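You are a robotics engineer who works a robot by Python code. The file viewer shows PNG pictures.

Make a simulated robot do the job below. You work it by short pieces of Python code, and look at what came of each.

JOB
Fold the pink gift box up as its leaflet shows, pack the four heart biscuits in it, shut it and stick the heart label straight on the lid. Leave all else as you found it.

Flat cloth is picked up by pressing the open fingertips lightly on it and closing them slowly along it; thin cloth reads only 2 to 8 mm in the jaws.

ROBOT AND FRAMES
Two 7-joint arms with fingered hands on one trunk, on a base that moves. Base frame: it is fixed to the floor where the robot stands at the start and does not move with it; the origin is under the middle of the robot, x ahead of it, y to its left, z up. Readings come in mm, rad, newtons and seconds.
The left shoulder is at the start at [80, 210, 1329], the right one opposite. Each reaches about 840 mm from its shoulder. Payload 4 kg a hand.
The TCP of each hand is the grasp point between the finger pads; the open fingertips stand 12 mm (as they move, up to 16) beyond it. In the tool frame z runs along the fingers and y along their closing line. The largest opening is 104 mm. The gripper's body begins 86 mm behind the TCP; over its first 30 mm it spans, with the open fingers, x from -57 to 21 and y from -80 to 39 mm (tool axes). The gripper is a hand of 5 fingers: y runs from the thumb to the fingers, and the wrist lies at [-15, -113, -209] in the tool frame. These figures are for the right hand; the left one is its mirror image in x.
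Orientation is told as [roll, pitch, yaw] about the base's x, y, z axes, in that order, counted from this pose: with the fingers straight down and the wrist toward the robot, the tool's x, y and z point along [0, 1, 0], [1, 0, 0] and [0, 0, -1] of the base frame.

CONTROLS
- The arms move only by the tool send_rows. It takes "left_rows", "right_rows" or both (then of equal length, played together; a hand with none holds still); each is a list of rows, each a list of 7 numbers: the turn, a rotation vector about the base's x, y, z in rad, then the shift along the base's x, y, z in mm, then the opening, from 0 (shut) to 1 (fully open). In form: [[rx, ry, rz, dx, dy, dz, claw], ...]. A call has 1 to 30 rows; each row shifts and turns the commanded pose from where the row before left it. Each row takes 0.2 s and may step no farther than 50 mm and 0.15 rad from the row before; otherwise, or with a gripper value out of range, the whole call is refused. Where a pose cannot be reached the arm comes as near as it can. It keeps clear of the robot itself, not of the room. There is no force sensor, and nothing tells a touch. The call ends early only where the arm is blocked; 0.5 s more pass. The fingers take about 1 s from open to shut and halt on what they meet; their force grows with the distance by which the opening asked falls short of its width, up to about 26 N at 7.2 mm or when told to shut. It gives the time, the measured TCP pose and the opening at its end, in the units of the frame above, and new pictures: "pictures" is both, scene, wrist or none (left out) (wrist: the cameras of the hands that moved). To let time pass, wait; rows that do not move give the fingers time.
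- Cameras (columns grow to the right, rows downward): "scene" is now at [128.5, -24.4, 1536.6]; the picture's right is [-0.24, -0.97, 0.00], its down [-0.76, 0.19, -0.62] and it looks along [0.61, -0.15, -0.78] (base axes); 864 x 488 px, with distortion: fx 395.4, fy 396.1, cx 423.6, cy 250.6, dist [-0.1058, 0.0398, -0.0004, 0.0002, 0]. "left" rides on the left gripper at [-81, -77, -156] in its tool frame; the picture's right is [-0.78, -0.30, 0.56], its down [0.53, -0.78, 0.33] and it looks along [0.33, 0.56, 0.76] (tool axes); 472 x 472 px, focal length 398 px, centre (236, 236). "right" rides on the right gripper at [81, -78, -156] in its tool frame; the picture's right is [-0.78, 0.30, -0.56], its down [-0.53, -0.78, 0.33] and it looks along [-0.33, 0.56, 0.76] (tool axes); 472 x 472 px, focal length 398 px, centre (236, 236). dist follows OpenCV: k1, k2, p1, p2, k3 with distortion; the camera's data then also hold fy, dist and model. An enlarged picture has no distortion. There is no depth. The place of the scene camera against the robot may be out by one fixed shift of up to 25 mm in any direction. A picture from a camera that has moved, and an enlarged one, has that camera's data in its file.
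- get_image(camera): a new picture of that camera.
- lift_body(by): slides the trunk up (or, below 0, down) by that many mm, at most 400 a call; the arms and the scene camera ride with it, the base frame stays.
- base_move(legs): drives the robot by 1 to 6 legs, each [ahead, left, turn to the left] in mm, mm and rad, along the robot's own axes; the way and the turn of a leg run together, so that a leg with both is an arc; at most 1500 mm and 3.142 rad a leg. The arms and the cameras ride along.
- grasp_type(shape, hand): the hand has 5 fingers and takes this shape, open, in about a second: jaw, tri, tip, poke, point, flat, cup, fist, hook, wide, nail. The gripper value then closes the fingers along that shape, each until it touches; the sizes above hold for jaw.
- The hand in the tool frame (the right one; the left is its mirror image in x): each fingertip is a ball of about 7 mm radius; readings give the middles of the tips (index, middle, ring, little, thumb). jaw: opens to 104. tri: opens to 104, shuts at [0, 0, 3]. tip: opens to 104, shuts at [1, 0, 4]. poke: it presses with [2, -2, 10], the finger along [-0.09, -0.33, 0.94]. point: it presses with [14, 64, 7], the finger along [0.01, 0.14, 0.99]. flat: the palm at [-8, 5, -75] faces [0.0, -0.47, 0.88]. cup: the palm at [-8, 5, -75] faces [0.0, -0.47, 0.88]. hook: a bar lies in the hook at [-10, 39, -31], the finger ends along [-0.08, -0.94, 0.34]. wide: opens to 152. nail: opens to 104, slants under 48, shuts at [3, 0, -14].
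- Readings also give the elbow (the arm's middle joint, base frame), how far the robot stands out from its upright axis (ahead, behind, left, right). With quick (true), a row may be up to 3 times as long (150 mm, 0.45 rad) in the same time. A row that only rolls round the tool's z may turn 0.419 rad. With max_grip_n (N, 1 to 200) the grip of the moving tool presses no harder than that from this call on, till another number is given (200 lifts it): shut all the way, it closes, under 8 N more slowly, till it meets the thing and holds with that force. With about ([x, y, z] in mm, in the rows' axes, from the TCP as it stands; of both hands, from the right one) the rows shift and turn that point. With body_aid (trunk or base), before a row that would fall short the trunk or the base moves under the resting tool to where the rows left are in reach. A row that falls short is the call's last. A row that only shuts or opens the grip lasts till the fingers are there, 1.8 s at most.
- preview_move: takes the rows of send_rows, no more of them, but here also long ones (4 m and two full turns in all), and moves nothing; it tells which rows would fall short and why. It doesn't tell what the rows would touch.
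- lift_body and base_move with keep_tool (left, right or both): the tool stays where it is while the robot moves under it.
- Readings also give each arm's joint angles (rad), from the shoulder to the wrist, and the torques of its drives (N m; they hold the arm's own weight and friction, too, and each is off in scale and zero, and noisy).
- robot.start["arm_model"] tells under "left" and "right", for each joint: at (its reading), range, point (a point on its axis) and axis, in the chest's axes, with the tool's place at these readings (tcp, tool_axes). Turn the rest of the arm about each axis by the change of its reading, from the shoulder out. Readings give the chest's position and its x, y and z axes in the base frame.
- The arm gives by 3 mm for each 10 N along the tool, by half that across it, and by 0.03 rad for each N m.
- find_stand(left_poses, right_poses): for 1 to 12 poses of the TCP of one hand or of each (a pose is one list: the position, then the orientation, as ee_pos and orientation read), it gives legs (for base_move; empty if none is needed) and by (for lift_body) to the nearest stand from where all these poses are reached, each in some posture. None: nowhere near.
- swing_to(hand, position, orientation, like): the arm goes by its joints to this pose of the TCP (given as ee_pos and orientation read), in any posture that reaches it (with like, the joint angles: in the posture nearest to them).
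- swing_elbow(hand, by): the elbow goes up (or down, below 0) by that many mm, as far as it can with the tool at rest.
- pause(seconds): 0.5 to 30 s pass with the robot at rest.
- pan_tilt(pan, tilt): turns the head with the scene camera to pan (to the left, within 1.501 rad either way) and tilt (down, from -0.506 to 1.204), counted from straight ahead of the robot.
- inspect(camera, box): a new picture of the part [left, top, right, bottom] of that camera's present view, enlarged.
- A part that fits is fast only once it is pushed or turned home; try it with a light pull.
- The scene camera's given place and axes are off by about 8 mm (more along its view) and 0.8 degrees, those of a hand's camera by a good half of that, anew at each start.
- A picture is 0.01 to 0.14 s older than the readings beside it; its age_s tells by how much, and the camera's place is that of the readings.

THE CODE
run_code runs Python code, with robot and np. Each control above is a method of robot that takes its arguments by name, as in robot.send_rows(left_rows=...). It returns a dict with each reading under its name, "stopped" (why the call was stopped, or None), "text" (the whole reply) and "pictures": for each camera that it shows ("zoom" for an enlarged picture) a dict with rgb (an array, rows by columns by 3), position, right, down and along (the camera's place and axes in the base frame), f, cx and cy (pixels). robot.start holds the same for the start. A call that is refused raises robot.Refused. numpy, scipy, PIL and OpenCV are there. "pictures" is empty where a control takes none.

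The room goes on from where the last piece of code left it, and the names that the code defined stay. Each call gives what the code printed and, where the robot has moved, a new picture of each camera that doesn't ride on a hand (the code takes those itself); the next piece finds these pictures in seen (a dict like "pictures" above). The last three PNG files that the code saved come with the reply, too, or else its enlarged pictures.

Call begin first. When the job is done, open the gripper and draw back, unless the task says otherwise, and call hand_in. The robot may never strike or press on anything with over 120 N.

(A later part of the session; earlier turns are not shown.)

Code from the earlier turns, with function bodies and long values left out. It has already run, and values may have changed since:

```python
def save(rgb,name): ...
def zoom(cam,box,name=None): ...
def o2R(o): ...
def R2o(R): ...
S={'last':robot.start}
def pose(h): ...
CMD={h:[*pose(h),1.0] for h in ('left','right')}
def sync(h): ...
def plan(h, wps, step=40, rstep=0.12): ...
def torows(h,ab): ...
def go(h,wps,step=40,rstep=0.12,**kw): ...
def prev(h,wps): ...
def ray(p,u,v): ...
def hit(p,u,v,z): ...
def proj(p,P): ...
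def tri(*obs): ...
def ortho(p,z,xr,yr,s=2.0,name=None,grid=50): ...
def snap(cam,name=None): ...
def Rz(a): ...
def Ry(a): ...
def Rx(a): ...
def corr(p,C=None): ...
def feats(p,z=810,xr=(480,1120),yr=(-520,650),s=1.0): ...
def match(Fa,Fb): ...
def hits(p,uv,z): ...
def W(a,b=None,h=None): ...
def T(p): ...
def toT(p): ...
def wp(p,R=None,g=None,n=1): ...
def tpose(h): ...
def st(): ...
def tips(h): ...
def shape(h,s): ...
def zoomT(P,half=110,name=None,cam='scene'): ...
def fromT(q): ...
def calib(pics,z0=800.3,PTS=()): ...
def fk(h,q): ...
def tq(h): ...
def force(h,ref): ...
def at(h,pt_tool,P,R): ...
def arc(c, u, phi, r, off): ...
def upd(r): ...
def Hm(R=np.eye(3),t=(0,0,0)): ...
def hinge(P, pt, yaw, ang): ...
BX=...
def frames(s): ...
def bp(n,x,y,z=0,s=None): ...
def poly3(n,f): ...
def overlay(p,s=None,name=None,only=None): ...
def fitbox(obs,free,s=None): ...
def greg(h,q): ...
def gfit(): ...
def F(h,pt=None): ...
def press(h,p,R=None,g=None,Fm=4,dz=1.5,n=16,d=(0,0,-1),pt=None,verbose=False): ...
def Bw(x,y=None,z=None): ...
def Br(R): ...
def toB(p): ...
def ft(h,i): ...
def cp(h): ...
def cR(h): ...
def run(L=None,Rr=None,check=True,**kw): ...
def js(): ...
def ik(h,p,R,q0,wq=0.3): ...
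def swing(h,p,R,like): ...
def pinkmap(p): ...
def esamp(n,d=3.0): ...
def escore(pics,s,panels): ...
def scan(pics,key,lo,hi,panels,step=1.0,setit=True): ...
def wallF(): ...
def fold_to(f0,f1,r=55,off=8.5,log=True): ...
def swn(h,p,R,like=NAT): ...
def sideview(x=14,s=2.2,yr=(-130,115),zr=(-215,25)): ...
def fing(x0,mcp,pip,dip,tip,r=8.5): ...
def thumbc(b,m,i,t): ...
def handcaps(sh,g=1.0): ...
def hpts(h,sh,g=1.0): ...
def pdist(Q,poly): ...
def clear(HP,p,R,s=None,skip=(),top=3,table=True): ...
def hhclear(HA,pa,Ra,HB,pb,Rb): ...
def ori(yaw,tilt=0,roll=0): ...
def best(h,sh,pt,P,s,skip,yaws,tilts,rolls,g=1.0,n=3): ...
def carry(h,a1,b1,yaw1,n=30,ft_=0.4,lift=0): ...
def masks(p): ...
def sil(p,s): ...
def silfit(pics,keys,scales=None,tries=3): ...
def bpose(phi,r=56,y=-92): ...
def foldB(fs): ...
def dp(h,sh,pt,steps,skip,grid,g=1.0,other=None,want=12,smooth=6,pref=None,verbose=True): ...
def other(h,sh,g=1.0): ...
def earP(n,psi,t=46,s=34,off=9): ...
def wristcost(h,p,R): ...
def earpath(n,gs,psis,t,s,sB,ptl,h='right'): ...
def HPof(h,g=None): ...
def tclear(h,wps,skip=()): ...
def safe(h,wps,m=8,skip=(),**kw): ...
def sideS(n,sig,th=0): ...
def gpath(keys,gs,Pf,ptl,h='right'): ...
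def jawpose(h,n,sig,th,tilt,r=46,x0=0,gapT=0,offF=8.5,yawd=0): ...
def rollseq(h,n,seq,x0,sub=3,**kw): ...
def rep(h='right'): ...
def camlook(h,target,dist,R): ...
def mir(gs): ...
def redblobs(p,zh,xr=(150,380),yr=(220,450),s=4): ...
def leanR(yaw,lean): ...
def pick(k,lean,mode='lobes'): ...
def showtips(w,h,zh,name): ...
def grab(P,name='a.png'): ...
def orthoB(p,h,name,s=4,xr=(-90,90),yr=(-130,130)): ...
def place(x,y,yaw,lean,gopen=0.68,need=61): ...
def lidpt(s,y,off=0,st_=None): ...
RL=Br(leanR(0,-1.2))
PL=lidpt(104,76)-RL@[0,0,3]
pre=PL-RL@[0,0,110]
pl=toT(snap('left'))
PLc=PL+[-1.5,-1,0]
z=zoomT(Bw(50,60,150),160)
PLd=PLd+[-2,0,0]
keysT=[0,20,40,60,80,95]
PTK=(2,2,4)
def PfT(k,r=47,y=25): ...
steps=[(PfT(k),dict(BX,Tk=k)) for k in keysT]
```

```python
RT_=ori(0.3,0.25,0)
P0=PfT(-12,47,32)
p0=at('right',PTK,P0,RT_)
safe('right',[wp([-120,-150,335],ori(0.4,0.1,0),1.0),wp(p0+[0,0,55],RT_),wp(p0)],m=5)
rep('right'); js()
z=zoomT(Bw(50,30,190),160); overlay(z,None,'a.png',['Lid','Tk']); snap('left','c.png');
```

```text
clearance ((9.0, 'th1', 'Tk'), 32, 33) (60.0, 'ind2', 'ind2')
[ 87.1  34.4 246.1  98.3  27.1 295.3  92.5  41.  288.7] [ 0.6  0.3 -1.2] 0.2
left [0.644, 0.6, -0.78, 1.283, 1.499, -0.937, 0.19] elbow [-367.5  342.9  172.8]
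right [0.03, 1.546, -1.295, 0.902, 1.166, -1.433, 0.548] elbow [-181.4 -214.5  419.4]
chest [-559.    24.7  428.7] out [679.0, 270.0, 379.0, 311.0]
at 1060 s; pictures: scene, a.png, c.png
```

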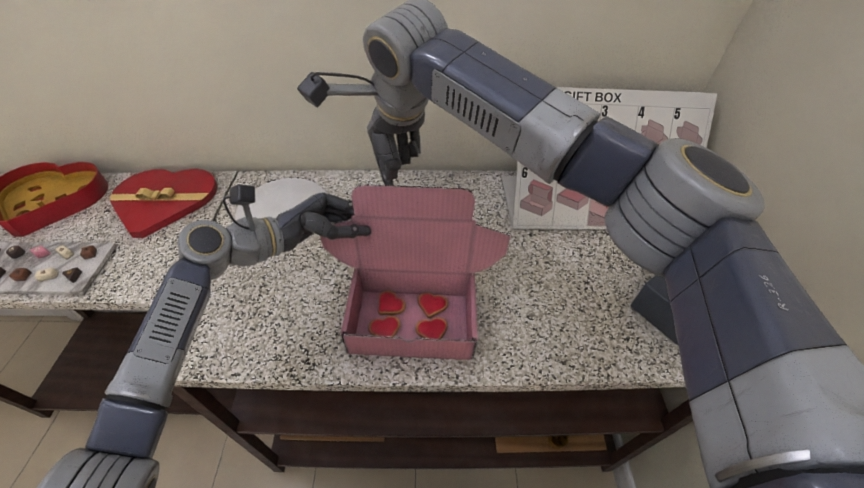

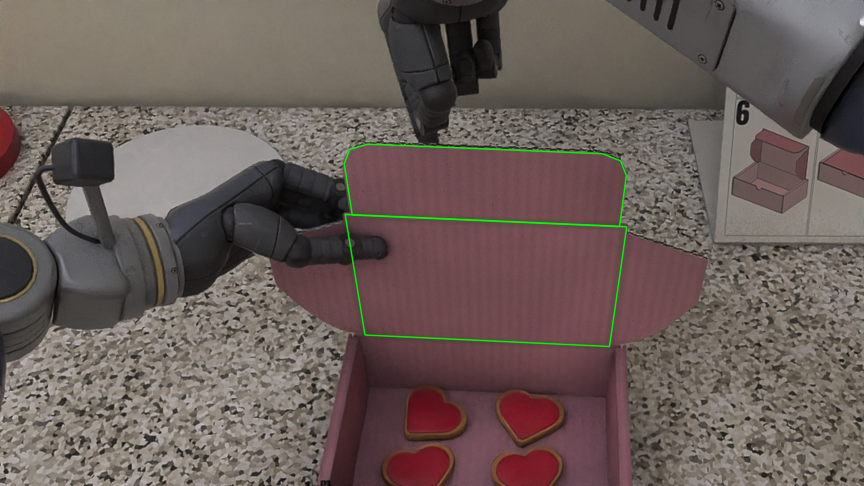

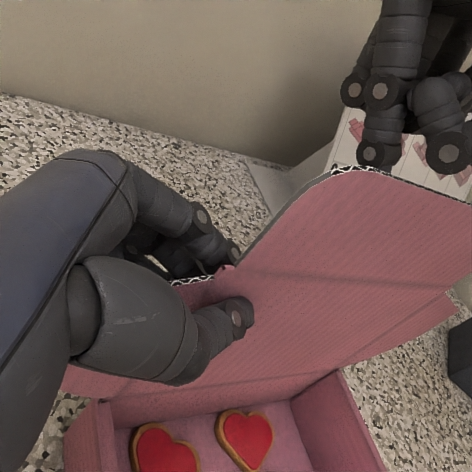

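```python
def tk(k,r=47,y=32): return wp(at('right',PTK,PfT(k,r,y),RT_),RT_)
go('right',[tk(k) for k in range(-6,37,6)])
rep('right'); rep('left')
z=zoomT(Bw(30,0,140),200); pl=toT(snap('left'))
BX['Tk']=30
overlay(z,None,'a.png',['Lid','Tk','F','B','LR']); overlay(pl,None,'c.png',['Lid','Tk','B']);
```

```text
[ 49.8  33.6 244.6  59.9  25.5 295.9  54.3  39.4 289.3] [4.7 0.9 1.3] 0.2
[ 68.8  73.3 182.   70.4  79.3 166.5  56.8  75.5 177.2] [-5.7  2.1  5.4] 5.1
at 1062 s; pictures: scene, a.png, c.png
```

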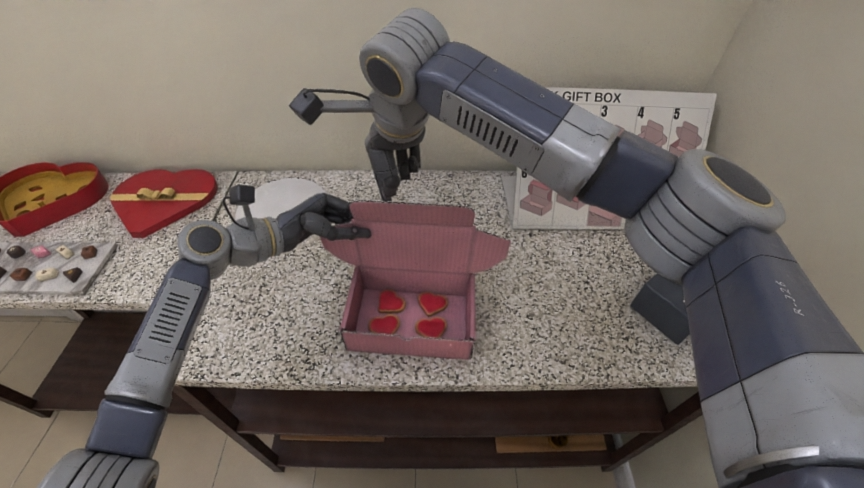

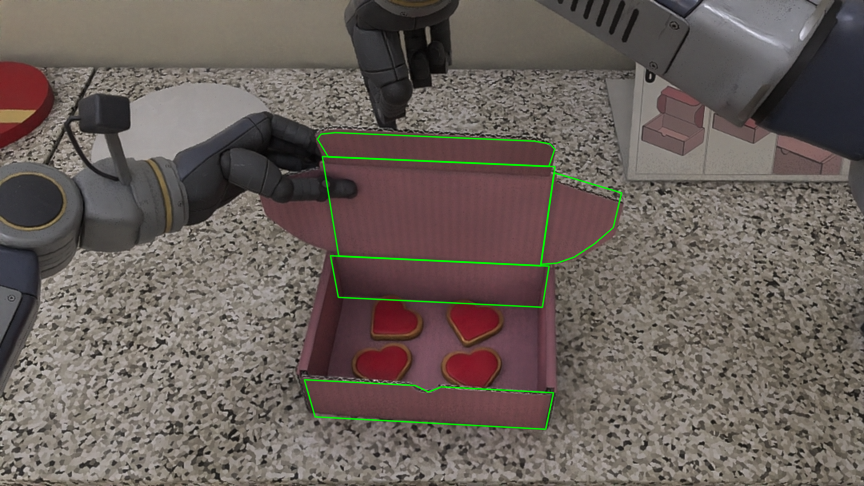

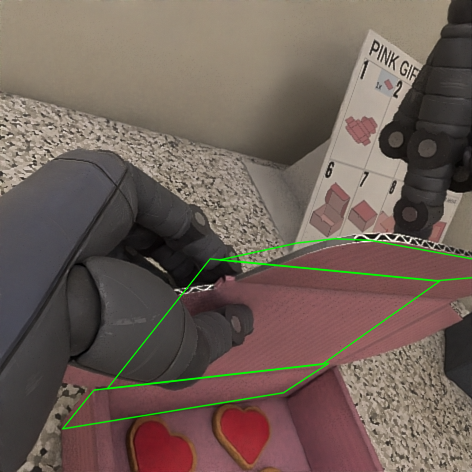

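```python
go('left',[wp(PLd+[4,0,0],None,None,2)])
BX['Lid']=1.5
go('right',[tk(k) for k in range(36,67,6)])
rep('right'); rep('left')
z=zoomT(Bw(30,0,140),200); pl=toT(snap('left'))
BX['Tk']=60
overlay(z,None,'a.png',['Lid','Tk','F','B','LR']); overlay(pl,None,'c.png',['Lid','Tk','B']);
```

```text
[ 15.8  33.1 232.5  31.8  26.1 280.6  25.2  39.3 273.9] [4.  0.  2.5] 0.2
[ 72.   72.6 180.5  74.3  76.6 164.6  60.2  75.3 176.2] [-4.4  1.6  5.1] 4.4
at 1064 s; pictures: scene, a.png, c.png
```

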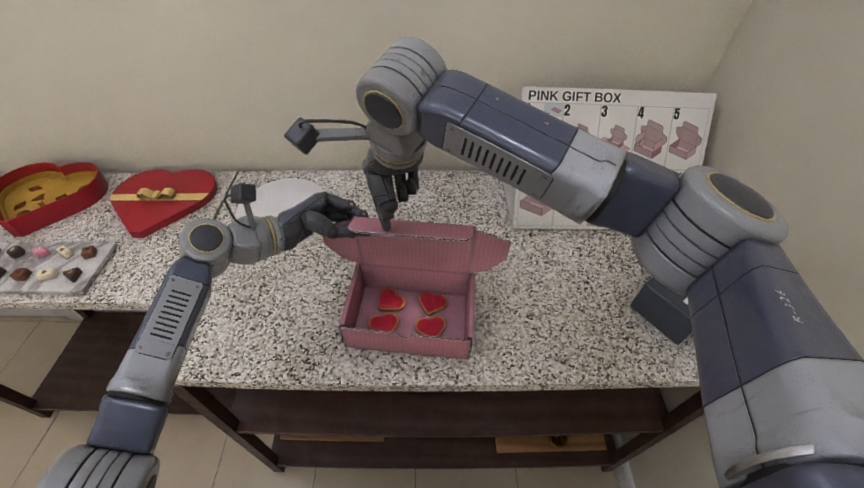

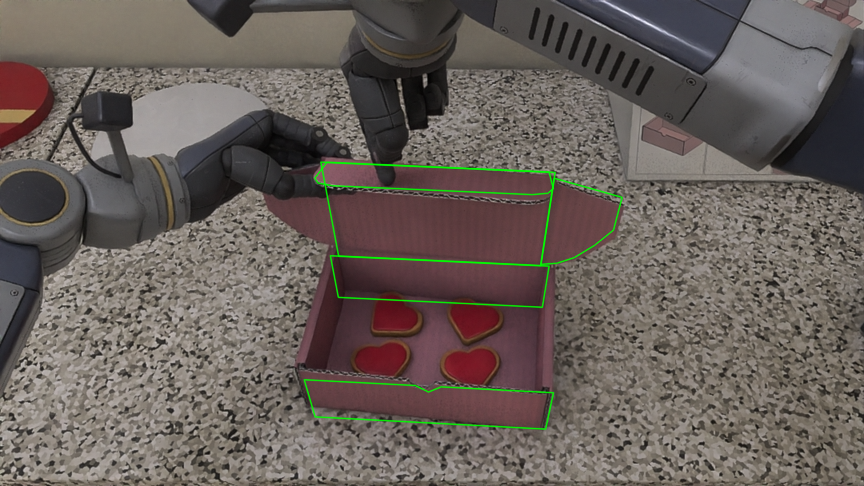

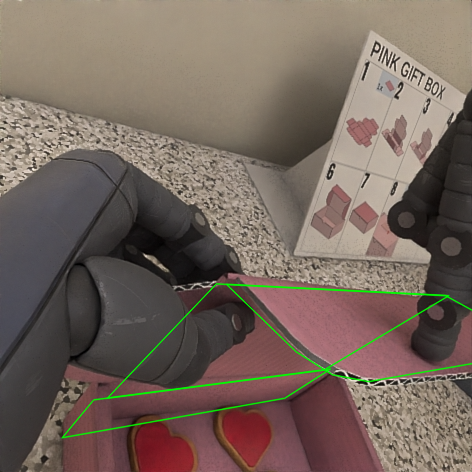

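```python
BX0=dict(BX)
silfit([z,pl],['a','b','yaw','pitch','z','Lid','Tk'],[4,3,2,3,2,3,6])
overlay(z,None,'a.png',['Lid','Tk','F','B','LR','SL2','SR2']); overlay(pl,None,'c.png',['Lid','Tk','B','SL2','SR2']);
```

```text
{'a': -36.0, 'b': 24.7, 'yaw': -6.4, 'pitch': -0.3, 'z': 5.5, 'Lid': 3.7, 'Tk': 59.7}
at 1064 s; pictures: a.png, c.png
```

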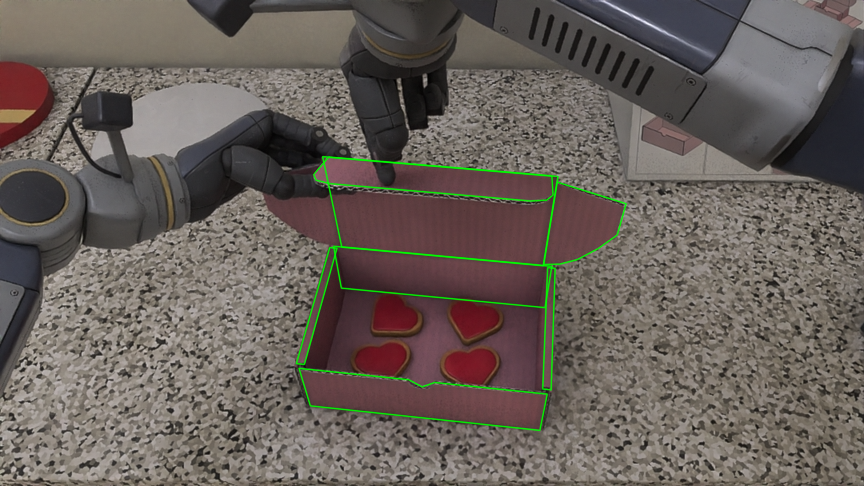

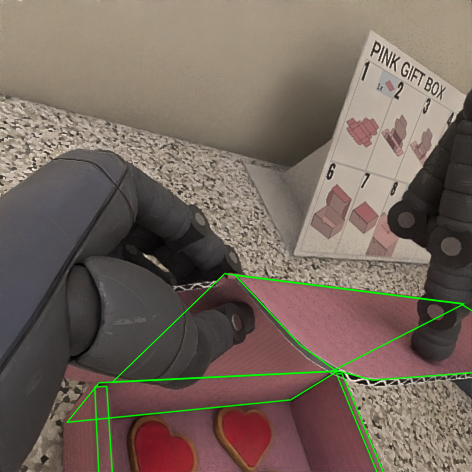

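```python
f=frames(BX)['Tk']; tp=tips('right')[0]; loc=np.linalg.solve(f,np.r_[tp,1])[:3]; print(loc)
off=T(CMD['right'][0])-tpose('right')[0]; print(off)
def tk2(k,offk=1): return wp(at('right',ft('right',0),bp('Tk',loc[0],loc[1],loc[2],dict(BX,Tk=k)),tpose('right')[1])+off*offk,None)
wl=[tk2(k) for k in (66,72,78,84,88)]
go('right',wl)
rep('right'); rep('left')
z=zoomT(Bw(30,0,140),200); pl=toT(snap('left'))
BX['Tk']=88
silfit([z,pl],['a','b','yaw','pitch','z','Lid','Tk'],[4,3,2,3,2,3,6])
overlay(z,None,'a.png',['Lid','Tk','F','B','LR']); overlay(pl,None,'c.png',['Lid','Tk','B']);
```

```text
[53.6 32.2 -6.6]
[ 0.8 -2.5 -5.2]
[  4.7  31.9 204.9  19.8  25.6 253.2  12.4  38.4 246.5] [ 0.6 -0.8  3.3] 0.2
[ 67.1  74.3 179.5  68.1  79.7 166.1  54.1  77.6 177.7] [-1.6  1.4  5.3] 3.8
{'a': -36.1, 'b': 24.9, 'yaw': -5.9, 'pitch': -0.1, 'z': 5.4, 'Lid': 3.8, 'Tk': 92.5}
at 1066 s; pictures: scene, a.png, c.png
```

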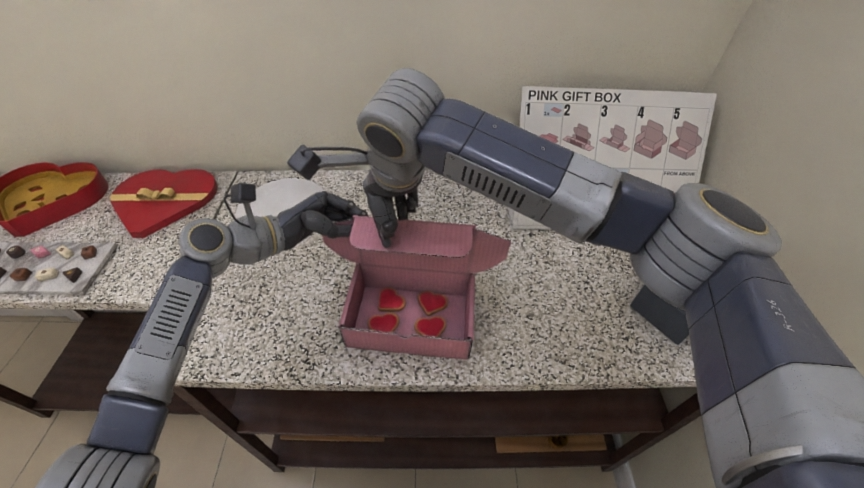

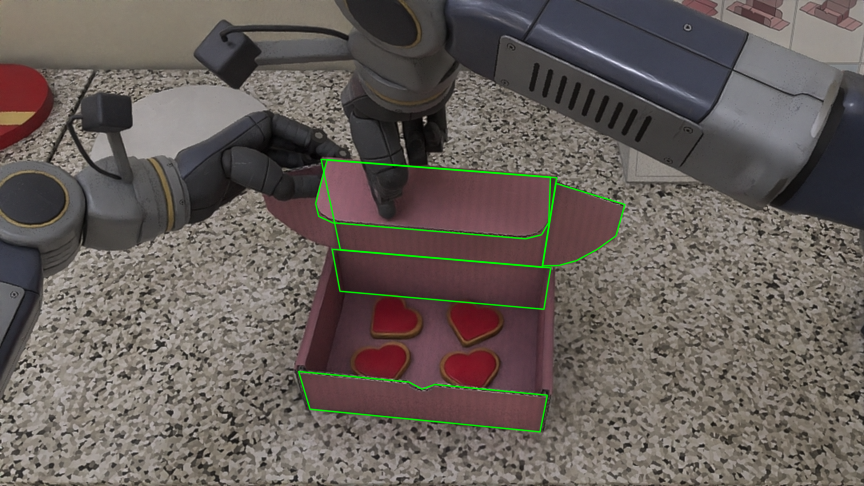

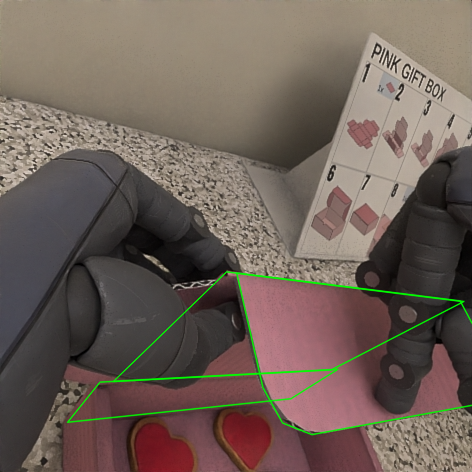

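```python
go('right',[tk(k) for k in (80,70,58,46)])
go('left',[wp(PLd+[1,0,0])])
p,R=tpose('right')
go('right',[wp(p+[0,0,50]),wp([20,-130,300],ori(0.4,0.1,0))])
rep('right'); rep('left')
z=zoomT(Bw(30,0,140),200); pl=toT(snap('left')); pr=toT(snap('right','r.png'))
BX['Tk']=63
silfit([z,pl],['a','b','yaw','roll','z','Lid','Tk'],[4,3,2,2,2,3,6])
overlay(z,None,'a.png',['Lid','Tk','F','B','LR','SL2','SR2']); overlay(pl,None,'c.png',['Lid','Tk','B']); overlay(pr,None,'r.png');
```

```text
[  69.  -143.   295.3   74.3 -153.5  346.    66.9 -140.   339.5] [ 0.7  0.5 -0.9] 0.2
[ 68.9  73.8 179.2  69.3  79.9 163.2  56.9  77.  175.8] [0.4 2.  4.7] 4.3
{'a': -40.6, 'b': 24.9, 'yaw': -3.1, 'roll': 1.1, 'z': 6.8, 'Lid': 0.2, 'Tk': 52.7}
at 1071 s; pictures: scene, a.png, c.png, r.png
```

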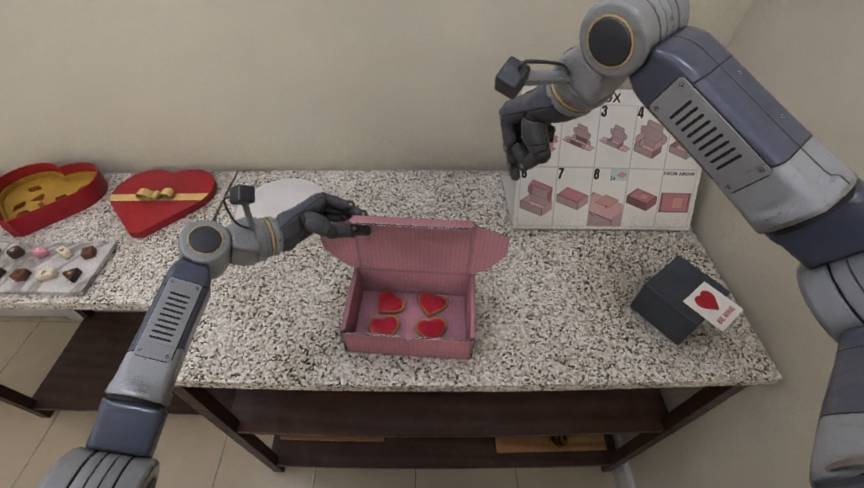

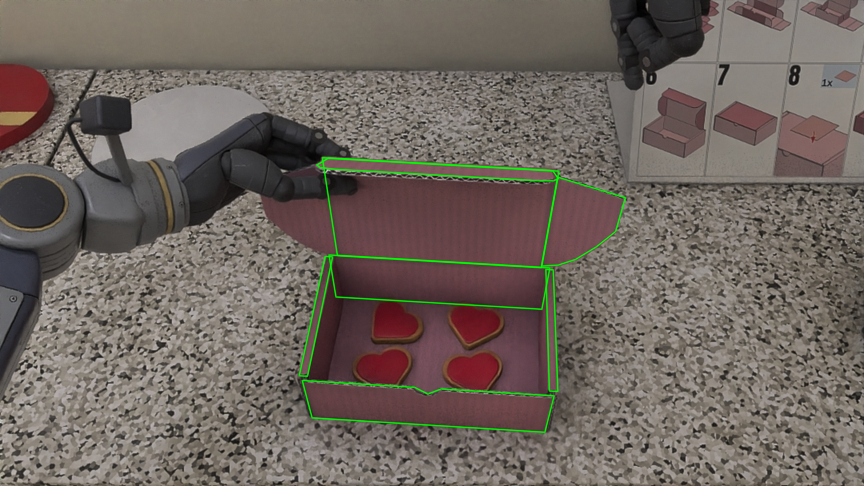

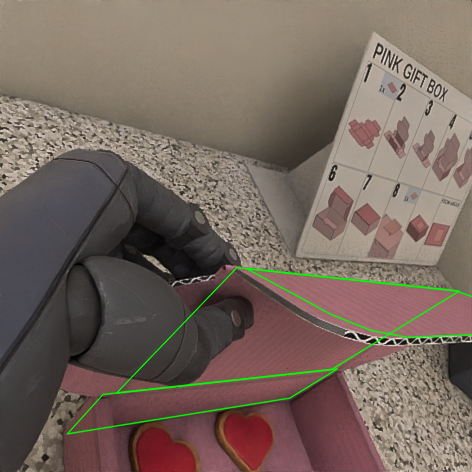

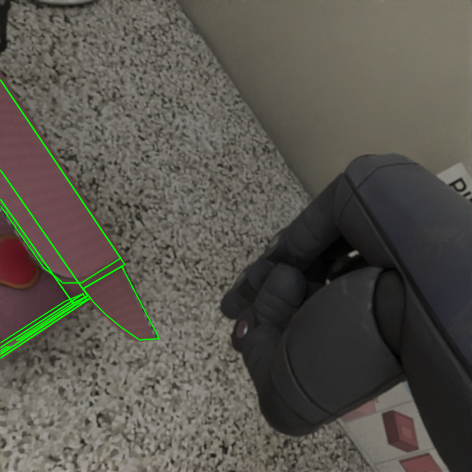

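```python
BX.update(a=-38.4,b=23.2,yaw=-3.1,z=0.9,pitch=0,roll=0,Lid=0,Tk=58)
go('left',[wp(PL+[-1,-1,0],None,None,2)])
go('left',[wp(None,None,0.5,3),wp(None,None,0.5,2)],max_grip_n=24)
rep('left')
assert S['last']['left_opening']>35 if 'left_opening' in S['last'] else True
print([k for k in S['last'] if k.startswith('left')])
```

```text
[101.   69.  180.1 100.6  75.8 163.9  34.4  72.8 175.2] [-0.4  0.5 -0.2] 50.0
['left_ee_pos', 'left_orientation', 'left_finger_gap', 'left_shape', 'left_fingertips', 'left_joint angles', 'left_joint torques', 'left_elbow', "left joints allow a turn about the tool's z of"]
at 1074 s; pictures: scene
```

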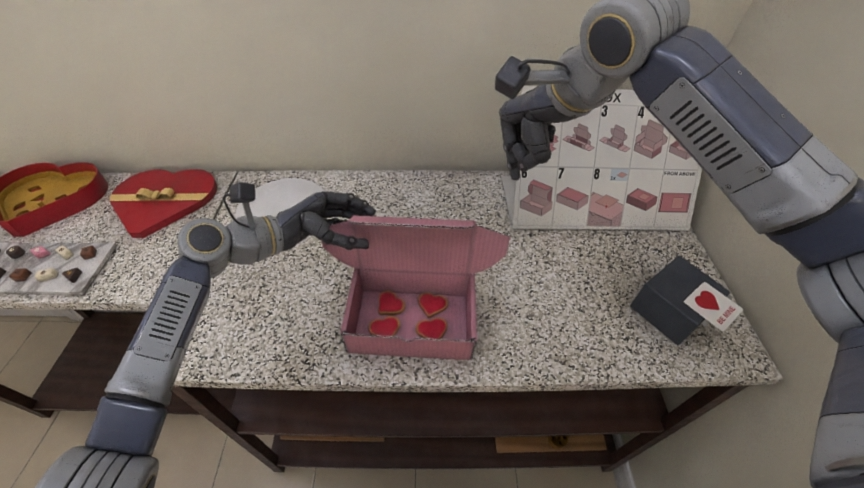

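```python
safe('left',[wp(pre+[0,0,0],RL,0.5),wp(pre+[-90,20,50],ori(-0.5,0,-0.5),1.0)],m=4,step=25)
shape('left','point')
z=zoomT(Bw(30,0,120),190); pl=toT(snap('left')); pr=toT(snap('right'))
silfit([z,pl,pr],['a','b','yaw','Lid','Tk'],[3,3,2,3,6])
overlay(z,None,'a.png',['Lid','Tk','F','B','LR','LL','SL2','SR2']); overlay(pl,None,'c.png'); orthoB(z,12,'o.png')
PPL=(-14,65,-1); PPR=(14,65,-1)
for xy in [(15,4),(0,4),(-10,4)]:
    g=dp('left','point',PPL,[(Bw(*xy,10),dict(BX,Lid=14)),],[('ind2','base'),('ind2','table')],[np.arange(-1.5,0.31,0.3),np.arange(-0.6,0.61,0.2),np.arange(-0.6,0.61,0.2)],pref=np.array([-0.6,0,-0.1]))
```

```text
clearance ((21.0, 'th2', 'Tk'), 1, 17) (243.5, 'ind2', 'ind2')
{'a': -39.1, 'b': 21.6, 'yaw': -3.3, 'Lid': -1.1, 'Tk': 55.1}
0 [-0.6, 0.2, 0.2] ([(10.6, 'th0', 'F'), (15.2, 'ind1', 'base')], 99, 0)
0 [-0.9, 0.4, 0.4] ([(11.4, 'wrist0', 'Tk'), (12.3, 'th0', 'F')], 99, 0)
0 [-1.2, 0.4, 0.4] ([(11.4, 'wrist0', 'Tk'), (12.9, 'th0', 'F')], 99, 0)
at 1078 s; pictures: scene, a.png, c.png, o.png
```

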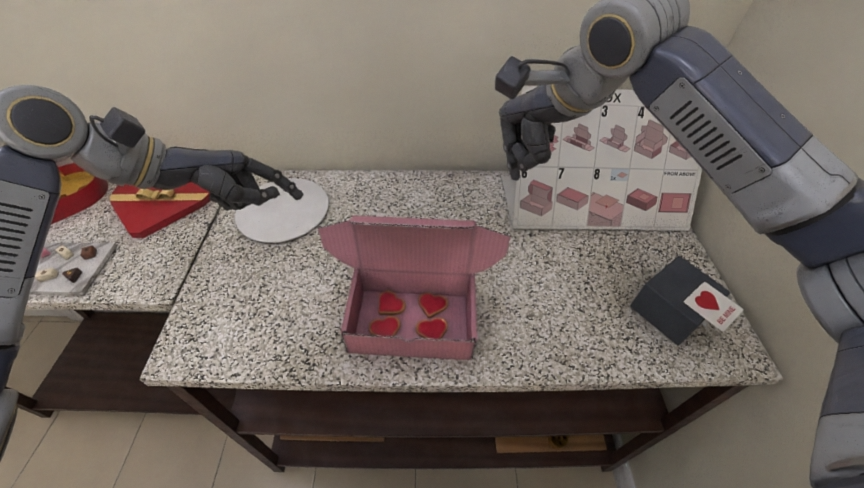

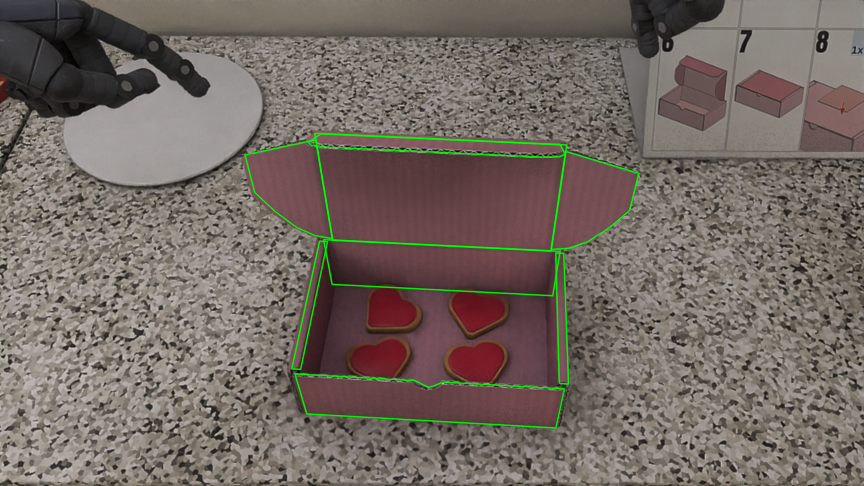

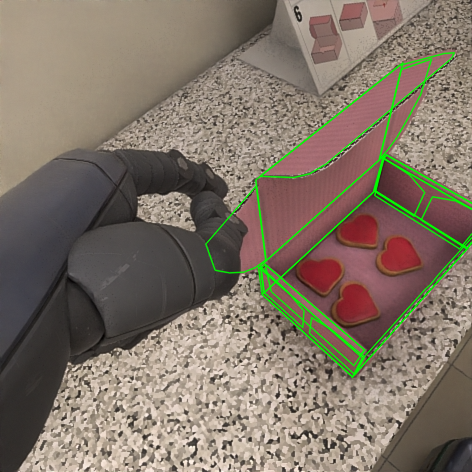

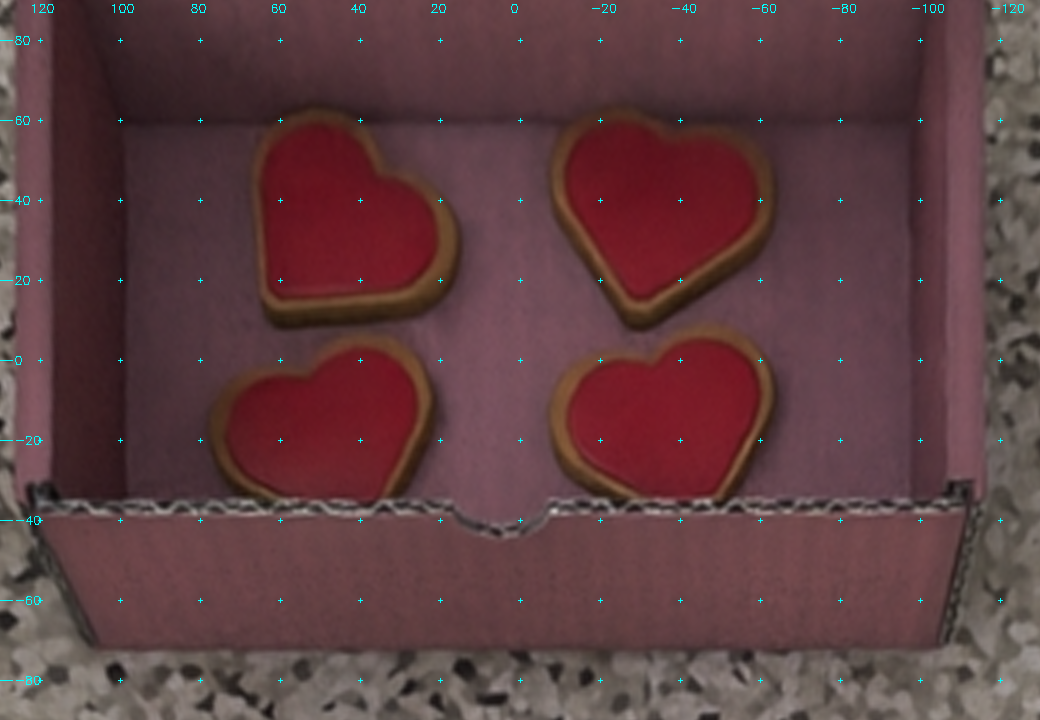

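```python
PIN=(10,2)
gP=dp('left','point',PPL,[(Bw(*PIN,10),dict(BX,Lid=14)),],[('ind','base'),('ind','table')],[np.arange(-1.5,0.01,0.15),np.arange(-0.3,0.61,0.1),np.arange(-0.3,0.61,0.1)],want=18,pref=np.array([-0.8,0.1,0.1]))[0]
RP=ori(*gP); pP=at('left',PPL,Bw(*PIN,10),RP)
OL=(hpts('left','point'),pP,RP)
keysF=[-10,20,45,70,85,100]
def PfR(k,t=49,s=60): return bp('LR',t,s,-8.5,dict(BX,LR=k))
lidk=lambda k: np.interp(k,[0,20,45,70,90],[0,10,8,3,0])
steps=[(PfR(k),dict(BX,LR=k-(0 if k<0 else lidk(k)*1.0),Lid=BX['Lid']+lidk(k))) for k in keysF]
for sh,pt in (('point',PPR),('poke',PTK)):
    print(sh)
    gs=dp('right',sh,pt,steps,[('ind2','LR')],[np.arange(-0.3,1.51,0.3),np.arange(-0.9,0.61,0.3),np.arange(-0.3,1.21,0.3)],other=OL,pref=np.array([0.5,0,0.5]))
    globals()['gsR_'+sh]=gs
```

```text
0 [-1.2, 0.1, 0.4] ([(18.6, 'th0', 'F'), (21.4, 'lit1', 'SL2')], 99, 0)
point
0 [0.6, 0.3, 0.9] ([(4.6, 'ind1', 'LR'), (41.3, 'ind2', 'Lid')], 173.8, 0)
1 [0.6, 0.3, 0.9] ([(11.3, 'ind1', 'LR'), (40.6, 'ind2', 'Lid')], 164.8, 0)
2 [0.6, -0.0, 0.9] ([(11.7, 'ind1', 'LR'), (36.9, 'ind2', 'Lid')], 150.7, 0)
3 [0.6, -0.0, 0.9] ([(11.4, 'ind1', 'LR'), (38.6, 'ind2', 'Lid')], 132.0, 0)
4 [0.6, -0.0, 0.9] ([(11.3, 'ind1', 'LR'), (39.2, 'ind1', 'Lid')], 119.6, 0)
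5 [0.6, -0.0, 0.9] ([(10.2, 'ind1', 'LR'), (36.4, 'ind1', 'Lid')], 107.1, 0)
poke
0 [0.3, -0.0, 1.2] ([(10.2, 'ind1', 'LR'), (41.3, 'ind2', 'Lid')], 173.8, 0)
1 [0.3, -0.0, 1.2] ([(14.7, 'th1', 'LR'), (40.6, 'ind2', 'Lid')], 164.8, 0)
2 [0.3, -0.0, 0.9] ([(12.0, 'th1', 'LR'), (36.9, 'ind2', 'Lid')], 150.7, 0)
3 [0.3, -0.0, 0.9] ([(11.4, 'ind1', 'LR'), (34.4, 'ind1', 'Lid')], 132.0, 0)
4 [0.0, -0.0, 0.9] ([(11.9, 'ind1', 'LR'), (36.7, 'ind1', 'Lid')], 119.6, 0)
5 [0.0, -0.0, 0.9] ([(10.0, 'ind1', 'LR'), (27.4, 'mid0', 'Lid')], 107.1, 0)
at 1078 s; pictures: none, as the robot has not moved
```

```python
up=-RP[:,2]
sk=[('ind','base'),('ind','table')]
safe('left',[wp(pP+up*200+[0,60,20],RP),wp(pP+up*120),wp(pP+up*40),wp(pP+[0,0,12])],m=8,skip=sk)
rep('left'); print(np.round([toB(t) for t in tips('left')],1))
z=zoomT(Bw(0,0,60),150,'a.png'); snap('left','c.png');
```

```text
clearance ((20.7, 'th0', 'F'), 26, 28) (168.6, 'palm3', 'ind2')
[  9.8   4.6  21.2 -17.1  61.4  90.8 -15.7  26.2  47.6] [-0.9  0.4  1.6] 95.9
[[  9.8   4.6  21.2]
 [-17.1  61.4  90.8]
 [ -6.9  68.5 101. ]
 [  1.9  72.  110.2]
 [-15.7  26.2  47.6]]
at 1082 s; pictures: scene, a.png, c.png
```

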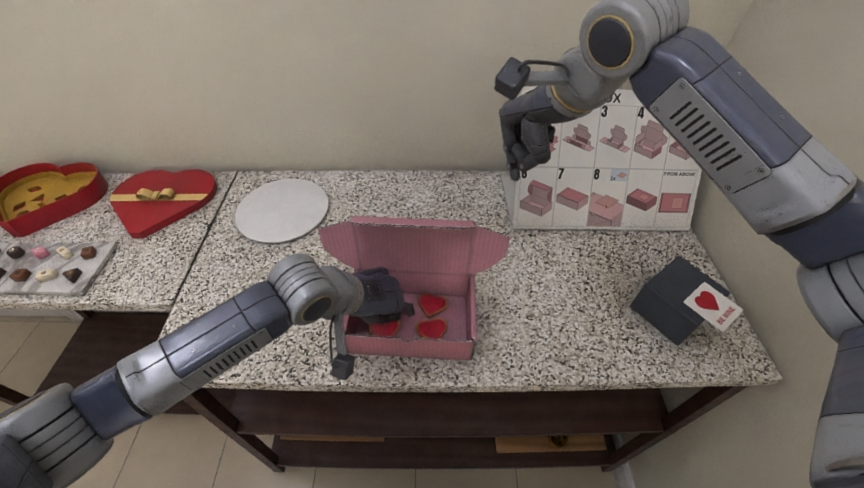

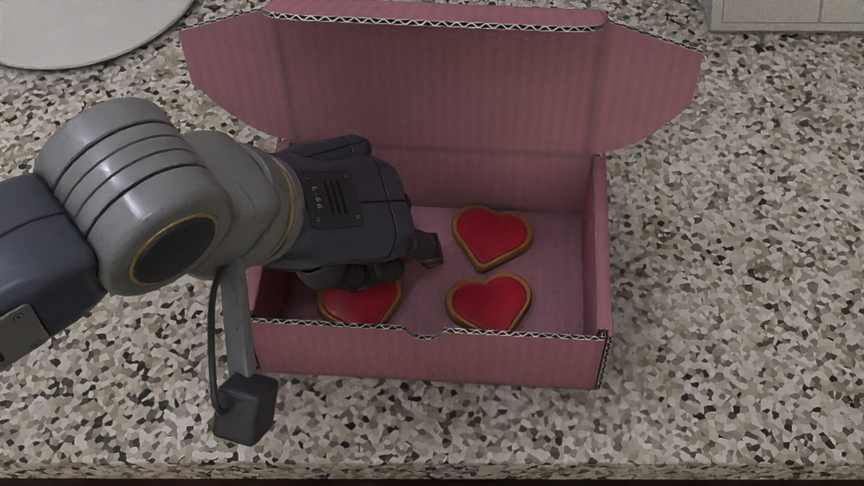

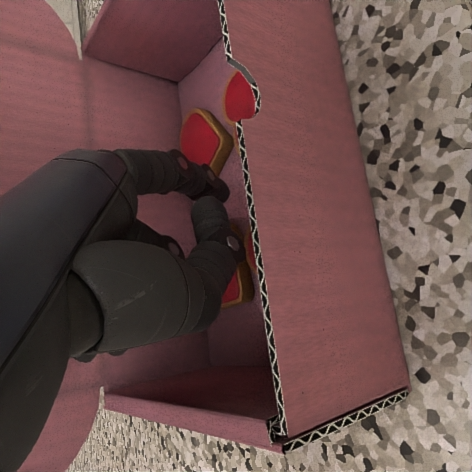

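```python
pPd=press('left',pP+[-1,-3,1],Fm=12,dz=2,n=10,pt=0,verbose=True)
print(np.round([toB(t) for t in tips('left')],1))
def RF(k): return ori(np.interp(k,[30,90],[0.3,0.1]),0,np.interp(k,[20,70],[1.15,0.95]))
def lr(k,t=49,s=60): return wp(at('right',PTK,PfR(k,t,s),RF(k)),RF(k))
p0=at('right',PTK,PfR(-16),RF(0))
safe('right',[wp(p0+[-10,-70,100],RF(0)),wp(p0+[0,-45,20]),wp(p0)],m=5)
rep('right'); js()
z=zoomT(Bw(30,-70,100),170); overlay(z,None,'a.png',['Lid','LR','F']); snap('right','c.png');
```

```text
cmd [-40.9  84.7  20. ] at [-41.   83.3  21. ] F [ 0.2  0.1 -0.2]
  cmd [-40.9  84.7  18. ] at [-42.4  82.8  21.3] F [-1.4  1.4  3.7]
  cmd [-40.9  84.7  16. ] at [-41.5  82.5  21.1] F [-3.   2.9  8.3]
  cmd [-40.9  84.7  14. ] at [-41.4  82.8  20.8] F [-4.5  4.3 11.6]
  cmd [-40.9  84.7  12. ] at [-40.6  82.6  18.4] F [-4.7  5.1 14.2]
press left cmd [-40.9  84.7  12. ] at [-40.6  82.6  18.4] F [-4.7  5.1 14.2] f0 [-1.   1.   1.3]
[[  8.9  -0.5   8.8]
 [-18.7  57.7  75.9]
 [ -8.6  65.   86. ]
 [  0.1  68.6  95.2]
 [-17.2  21.3  33.6]]
clearance ((11.4, 'th1', 'LR'), 21, 22) (172.2, 'ind2', 'ind0')
[  88.1 -141.8  131.7  100.8 -191.2  141.6   97.1 -179.6  153. ] [-0.2  0.2  0.1] 0.2
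left [0.677, 0.805, -1.566, 1.522, 0.67, -0.869, -0.449] elbow [-329.3  383.   223.9]
right [0.618, 0.867, -0.775, 0.726, 1.826, -1.285, -0.298] elbow [-310.9 -322.1  225.5]
chest [-559.8   24.1  429.3] out [668.0, 270.0, 437.0, 432.0]
at 1089 s; pictures: scene, a.png, c.png
```

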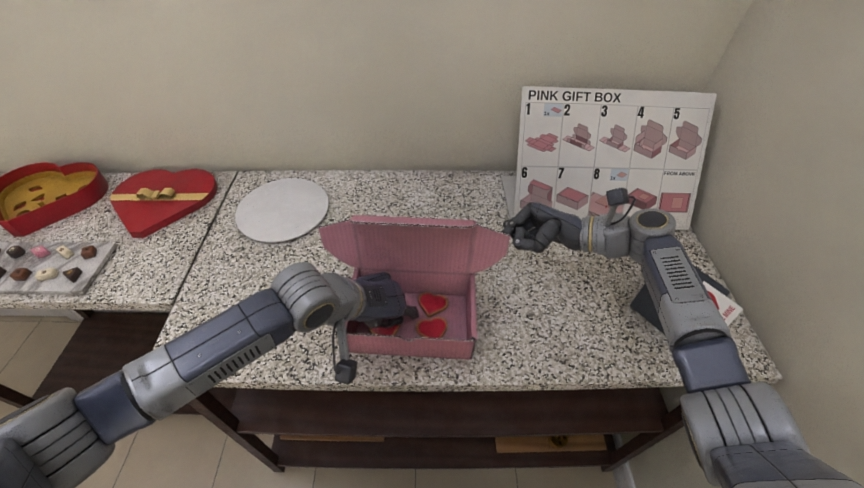

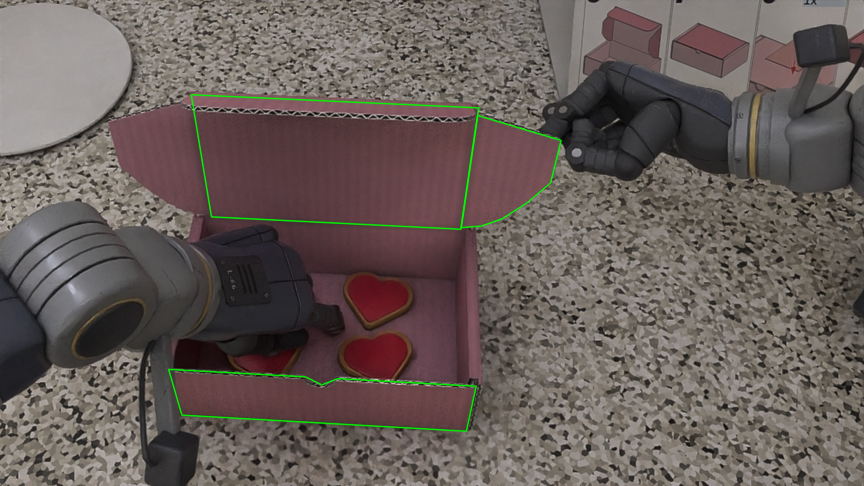

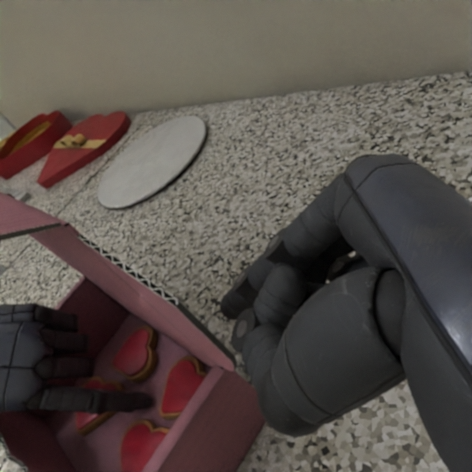

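```python
go('right',[lr(k) for k in range(-8,57,8)])
rep('right'); rep('left')
z=zoomT(Bw(30,-50,100),170); pr=toT(snap('right'))
BX['LR']=45; BX['Lid']=7
silfit([z,pr],['Lid','LR'],[4,8]); overlay(z,None,'a.png',['Lid','LR','F','Tk']); overlay(pr,None,'c.png',['Lid','LR','F','Tk']);
```

```text
[  29.2 -130.4  131.5   37.9 -178.4  148.8   34.8 -165.   158.3] [ 1.4 -2.3  0. ] 0.2
[  9.9  -1.7   9.2 -17.9  57.4  76.6 -16.2  20.9  34.4] [-5.5  3.1 18.6] 0.0
{'Lid': 7.6, 'LR': 51.7}
at 1091 s; pictures: scene, a.png, c.png
```

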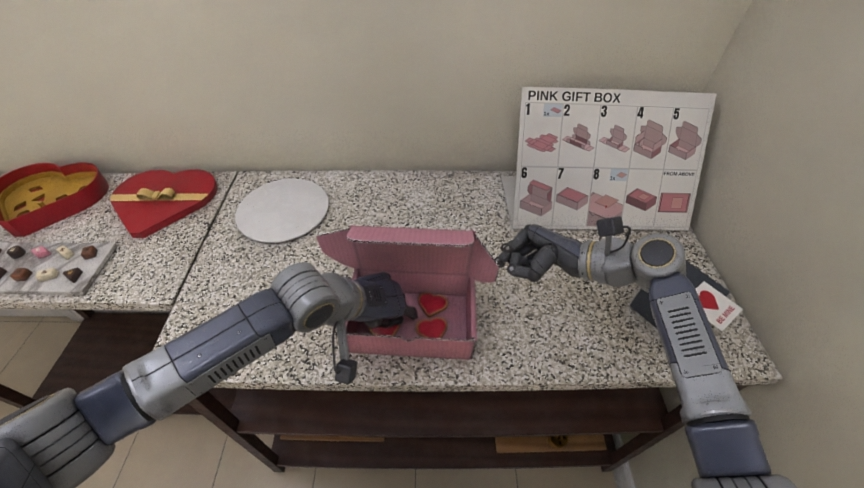

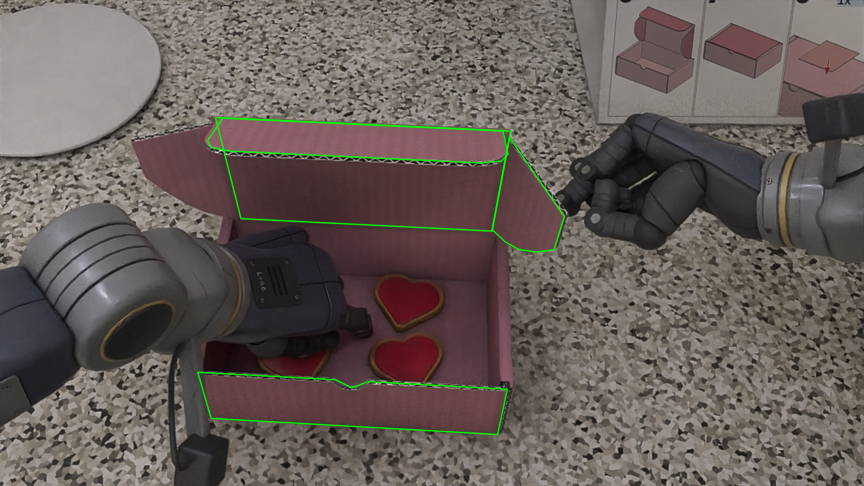

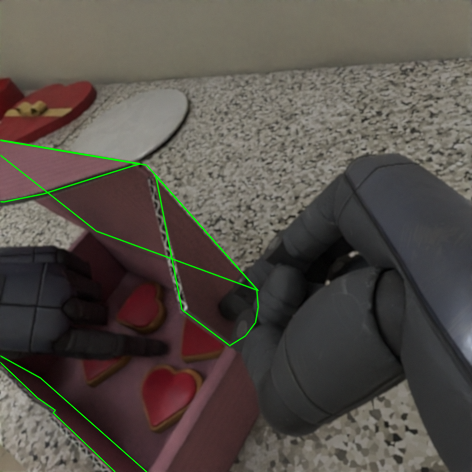

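```python
BX['Lid']=0
go('right',[lr(k,48,62) for k in (64,72,80,88,96)])
rep('right')
z=zoomT(Bw(30,-50,100),170); pr=toT(snap('right'))
BX['LR']=96
print(scan([z,pr],'Lid',-5,12,['Lid','Tk','LL']))
tp=tips('right')[0]; print(np.linalg.solve(frames(BX)['LR'],np.r_[tp,1]))
overlay(z,None,'a.png',['Lid','LR','F','Tk']); overlay(pr,None,'c.png',['Lid','LR','F','Tk']);
```

```text
[  11.5 -102.1  135.    16.8 -149.3  153.5   15.4 -134.9  163.4] [-0.  -2.3  0.1] 0.2
Traceback (most recent call last):
  File "code141", line 6, in <module>
    print(scan([z,pr],'Lid',-5,12,['Lid','Tk','LL']))
          ~~~~^^^^^^^^^^^^^^^^^^^^^^^^^^^^^^^^^^^^^^
  File "code43", line 28, in scan
    xs=np.arange(lo,hi+1e-6,step); sc=np.array([escore(pics,dict(BX,**{key:x}),panels) for x in xs]); b=float(xs[sc.argmax()])
                                                ~~~~~~^^^^^^^^^^^^^^^^^^^^^^^^^^^^^^^^
  File "code43", line 20, in escore
    A,Bi=ES[n]; A=(A@f[n].T)[:,:3]; Bi=(Bi@f[n].T)[:,:3]
         ~~^^^
KeyError: 'Lid'
at 1093 s; pictures: scene, 1677_zoom.png
```

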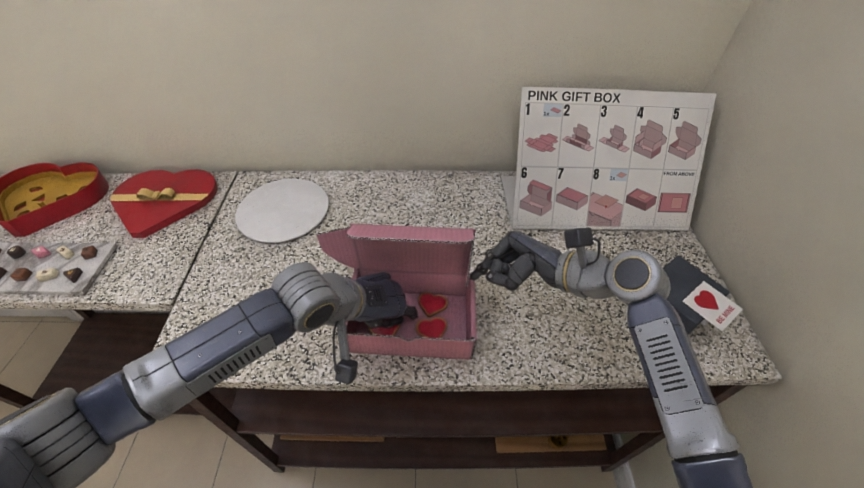

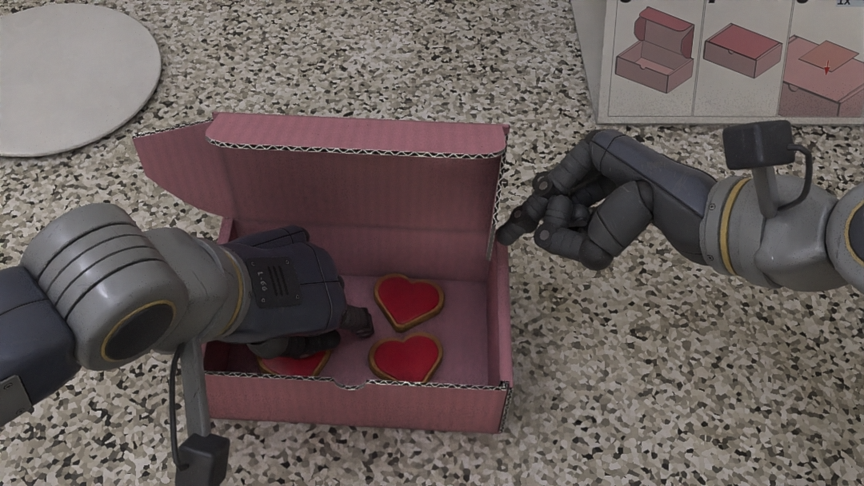

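```python
BX['Lid']=6
silfit([z,pr],['Lid','LR','Tk'],[4,8,5]); 
tp=tips('right')[0]; print(np.linalg.solve(frames(BX)['LR'],np.r_[tp,1]))
overlay(z,None,'a.png',['Lid','LR','F','Tk']); overlay(pr,None,'c.png',['Lid','LR','F','Tk']);
```

```text
{'Lid': 6.5, 'LR': 103.3, 'Tk': 65.6}
[ 44.8  71.6 -15.8   1. ]
at 1093 s; pictures: a.png, c.png
```

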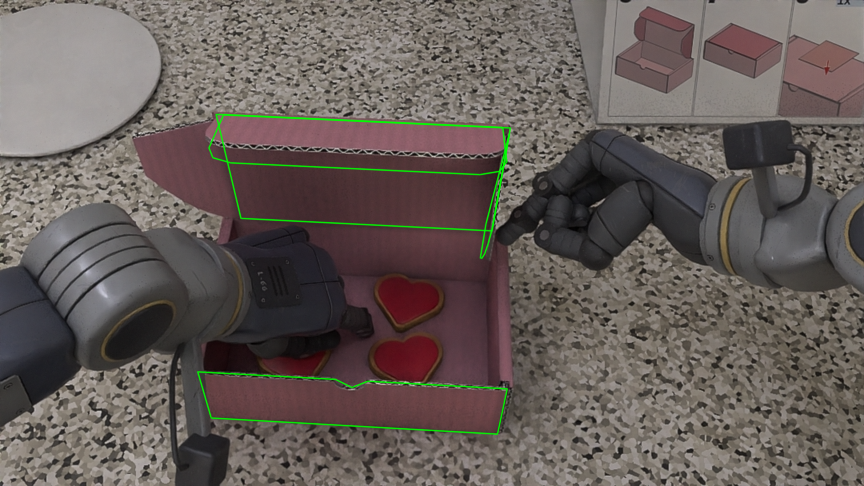

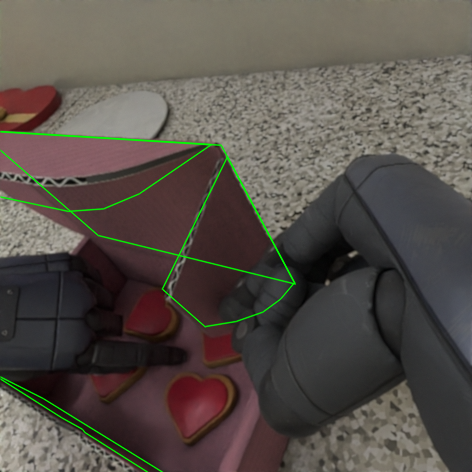

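```python
BX.update(Lid=2,Tk=55,LR=65)
go('right',[lr(k,48,62) for k in (86,76,66,56,46)])
p,R=tpose('right'); go('right',[wp(p+[-15,-60,30])])
go('left',[wp(pP+[0,0,6],None,None,3)])
safe('left',[wp(pP+up*40),wp(pP+up*120),wp(pP+up*200+[0,100,20])],m=5,skip=sk)
z=zoomT(Bw(30,0,110),180); pr=toT(snap('right')); pl=toT(snap('left'))
silfit([z,pr,pl],['a','b','yaw','Lid','LR'],[2,2,1,4,8]); 
overlay(z,None,'a.png',['Lid','LR','LL','F','Tk']); overlay(pr,None,'c.png',['Lid','LR','F','Tk']); overlay(pl,None,'b.png',['Lid','LR','LL','F','Tk']);
```

```text
clearance ((18.6, 'th0', 'F'), 0, 18) (161.7, 'ind1', 'ind2')
{'a': -40.1, 'b': 22.2, 'yaw': -3.5, 'Lid': 2.9, 'LR': 62.7}
at 1099 s; pictures: scene, a.png, c.png, b.png
```

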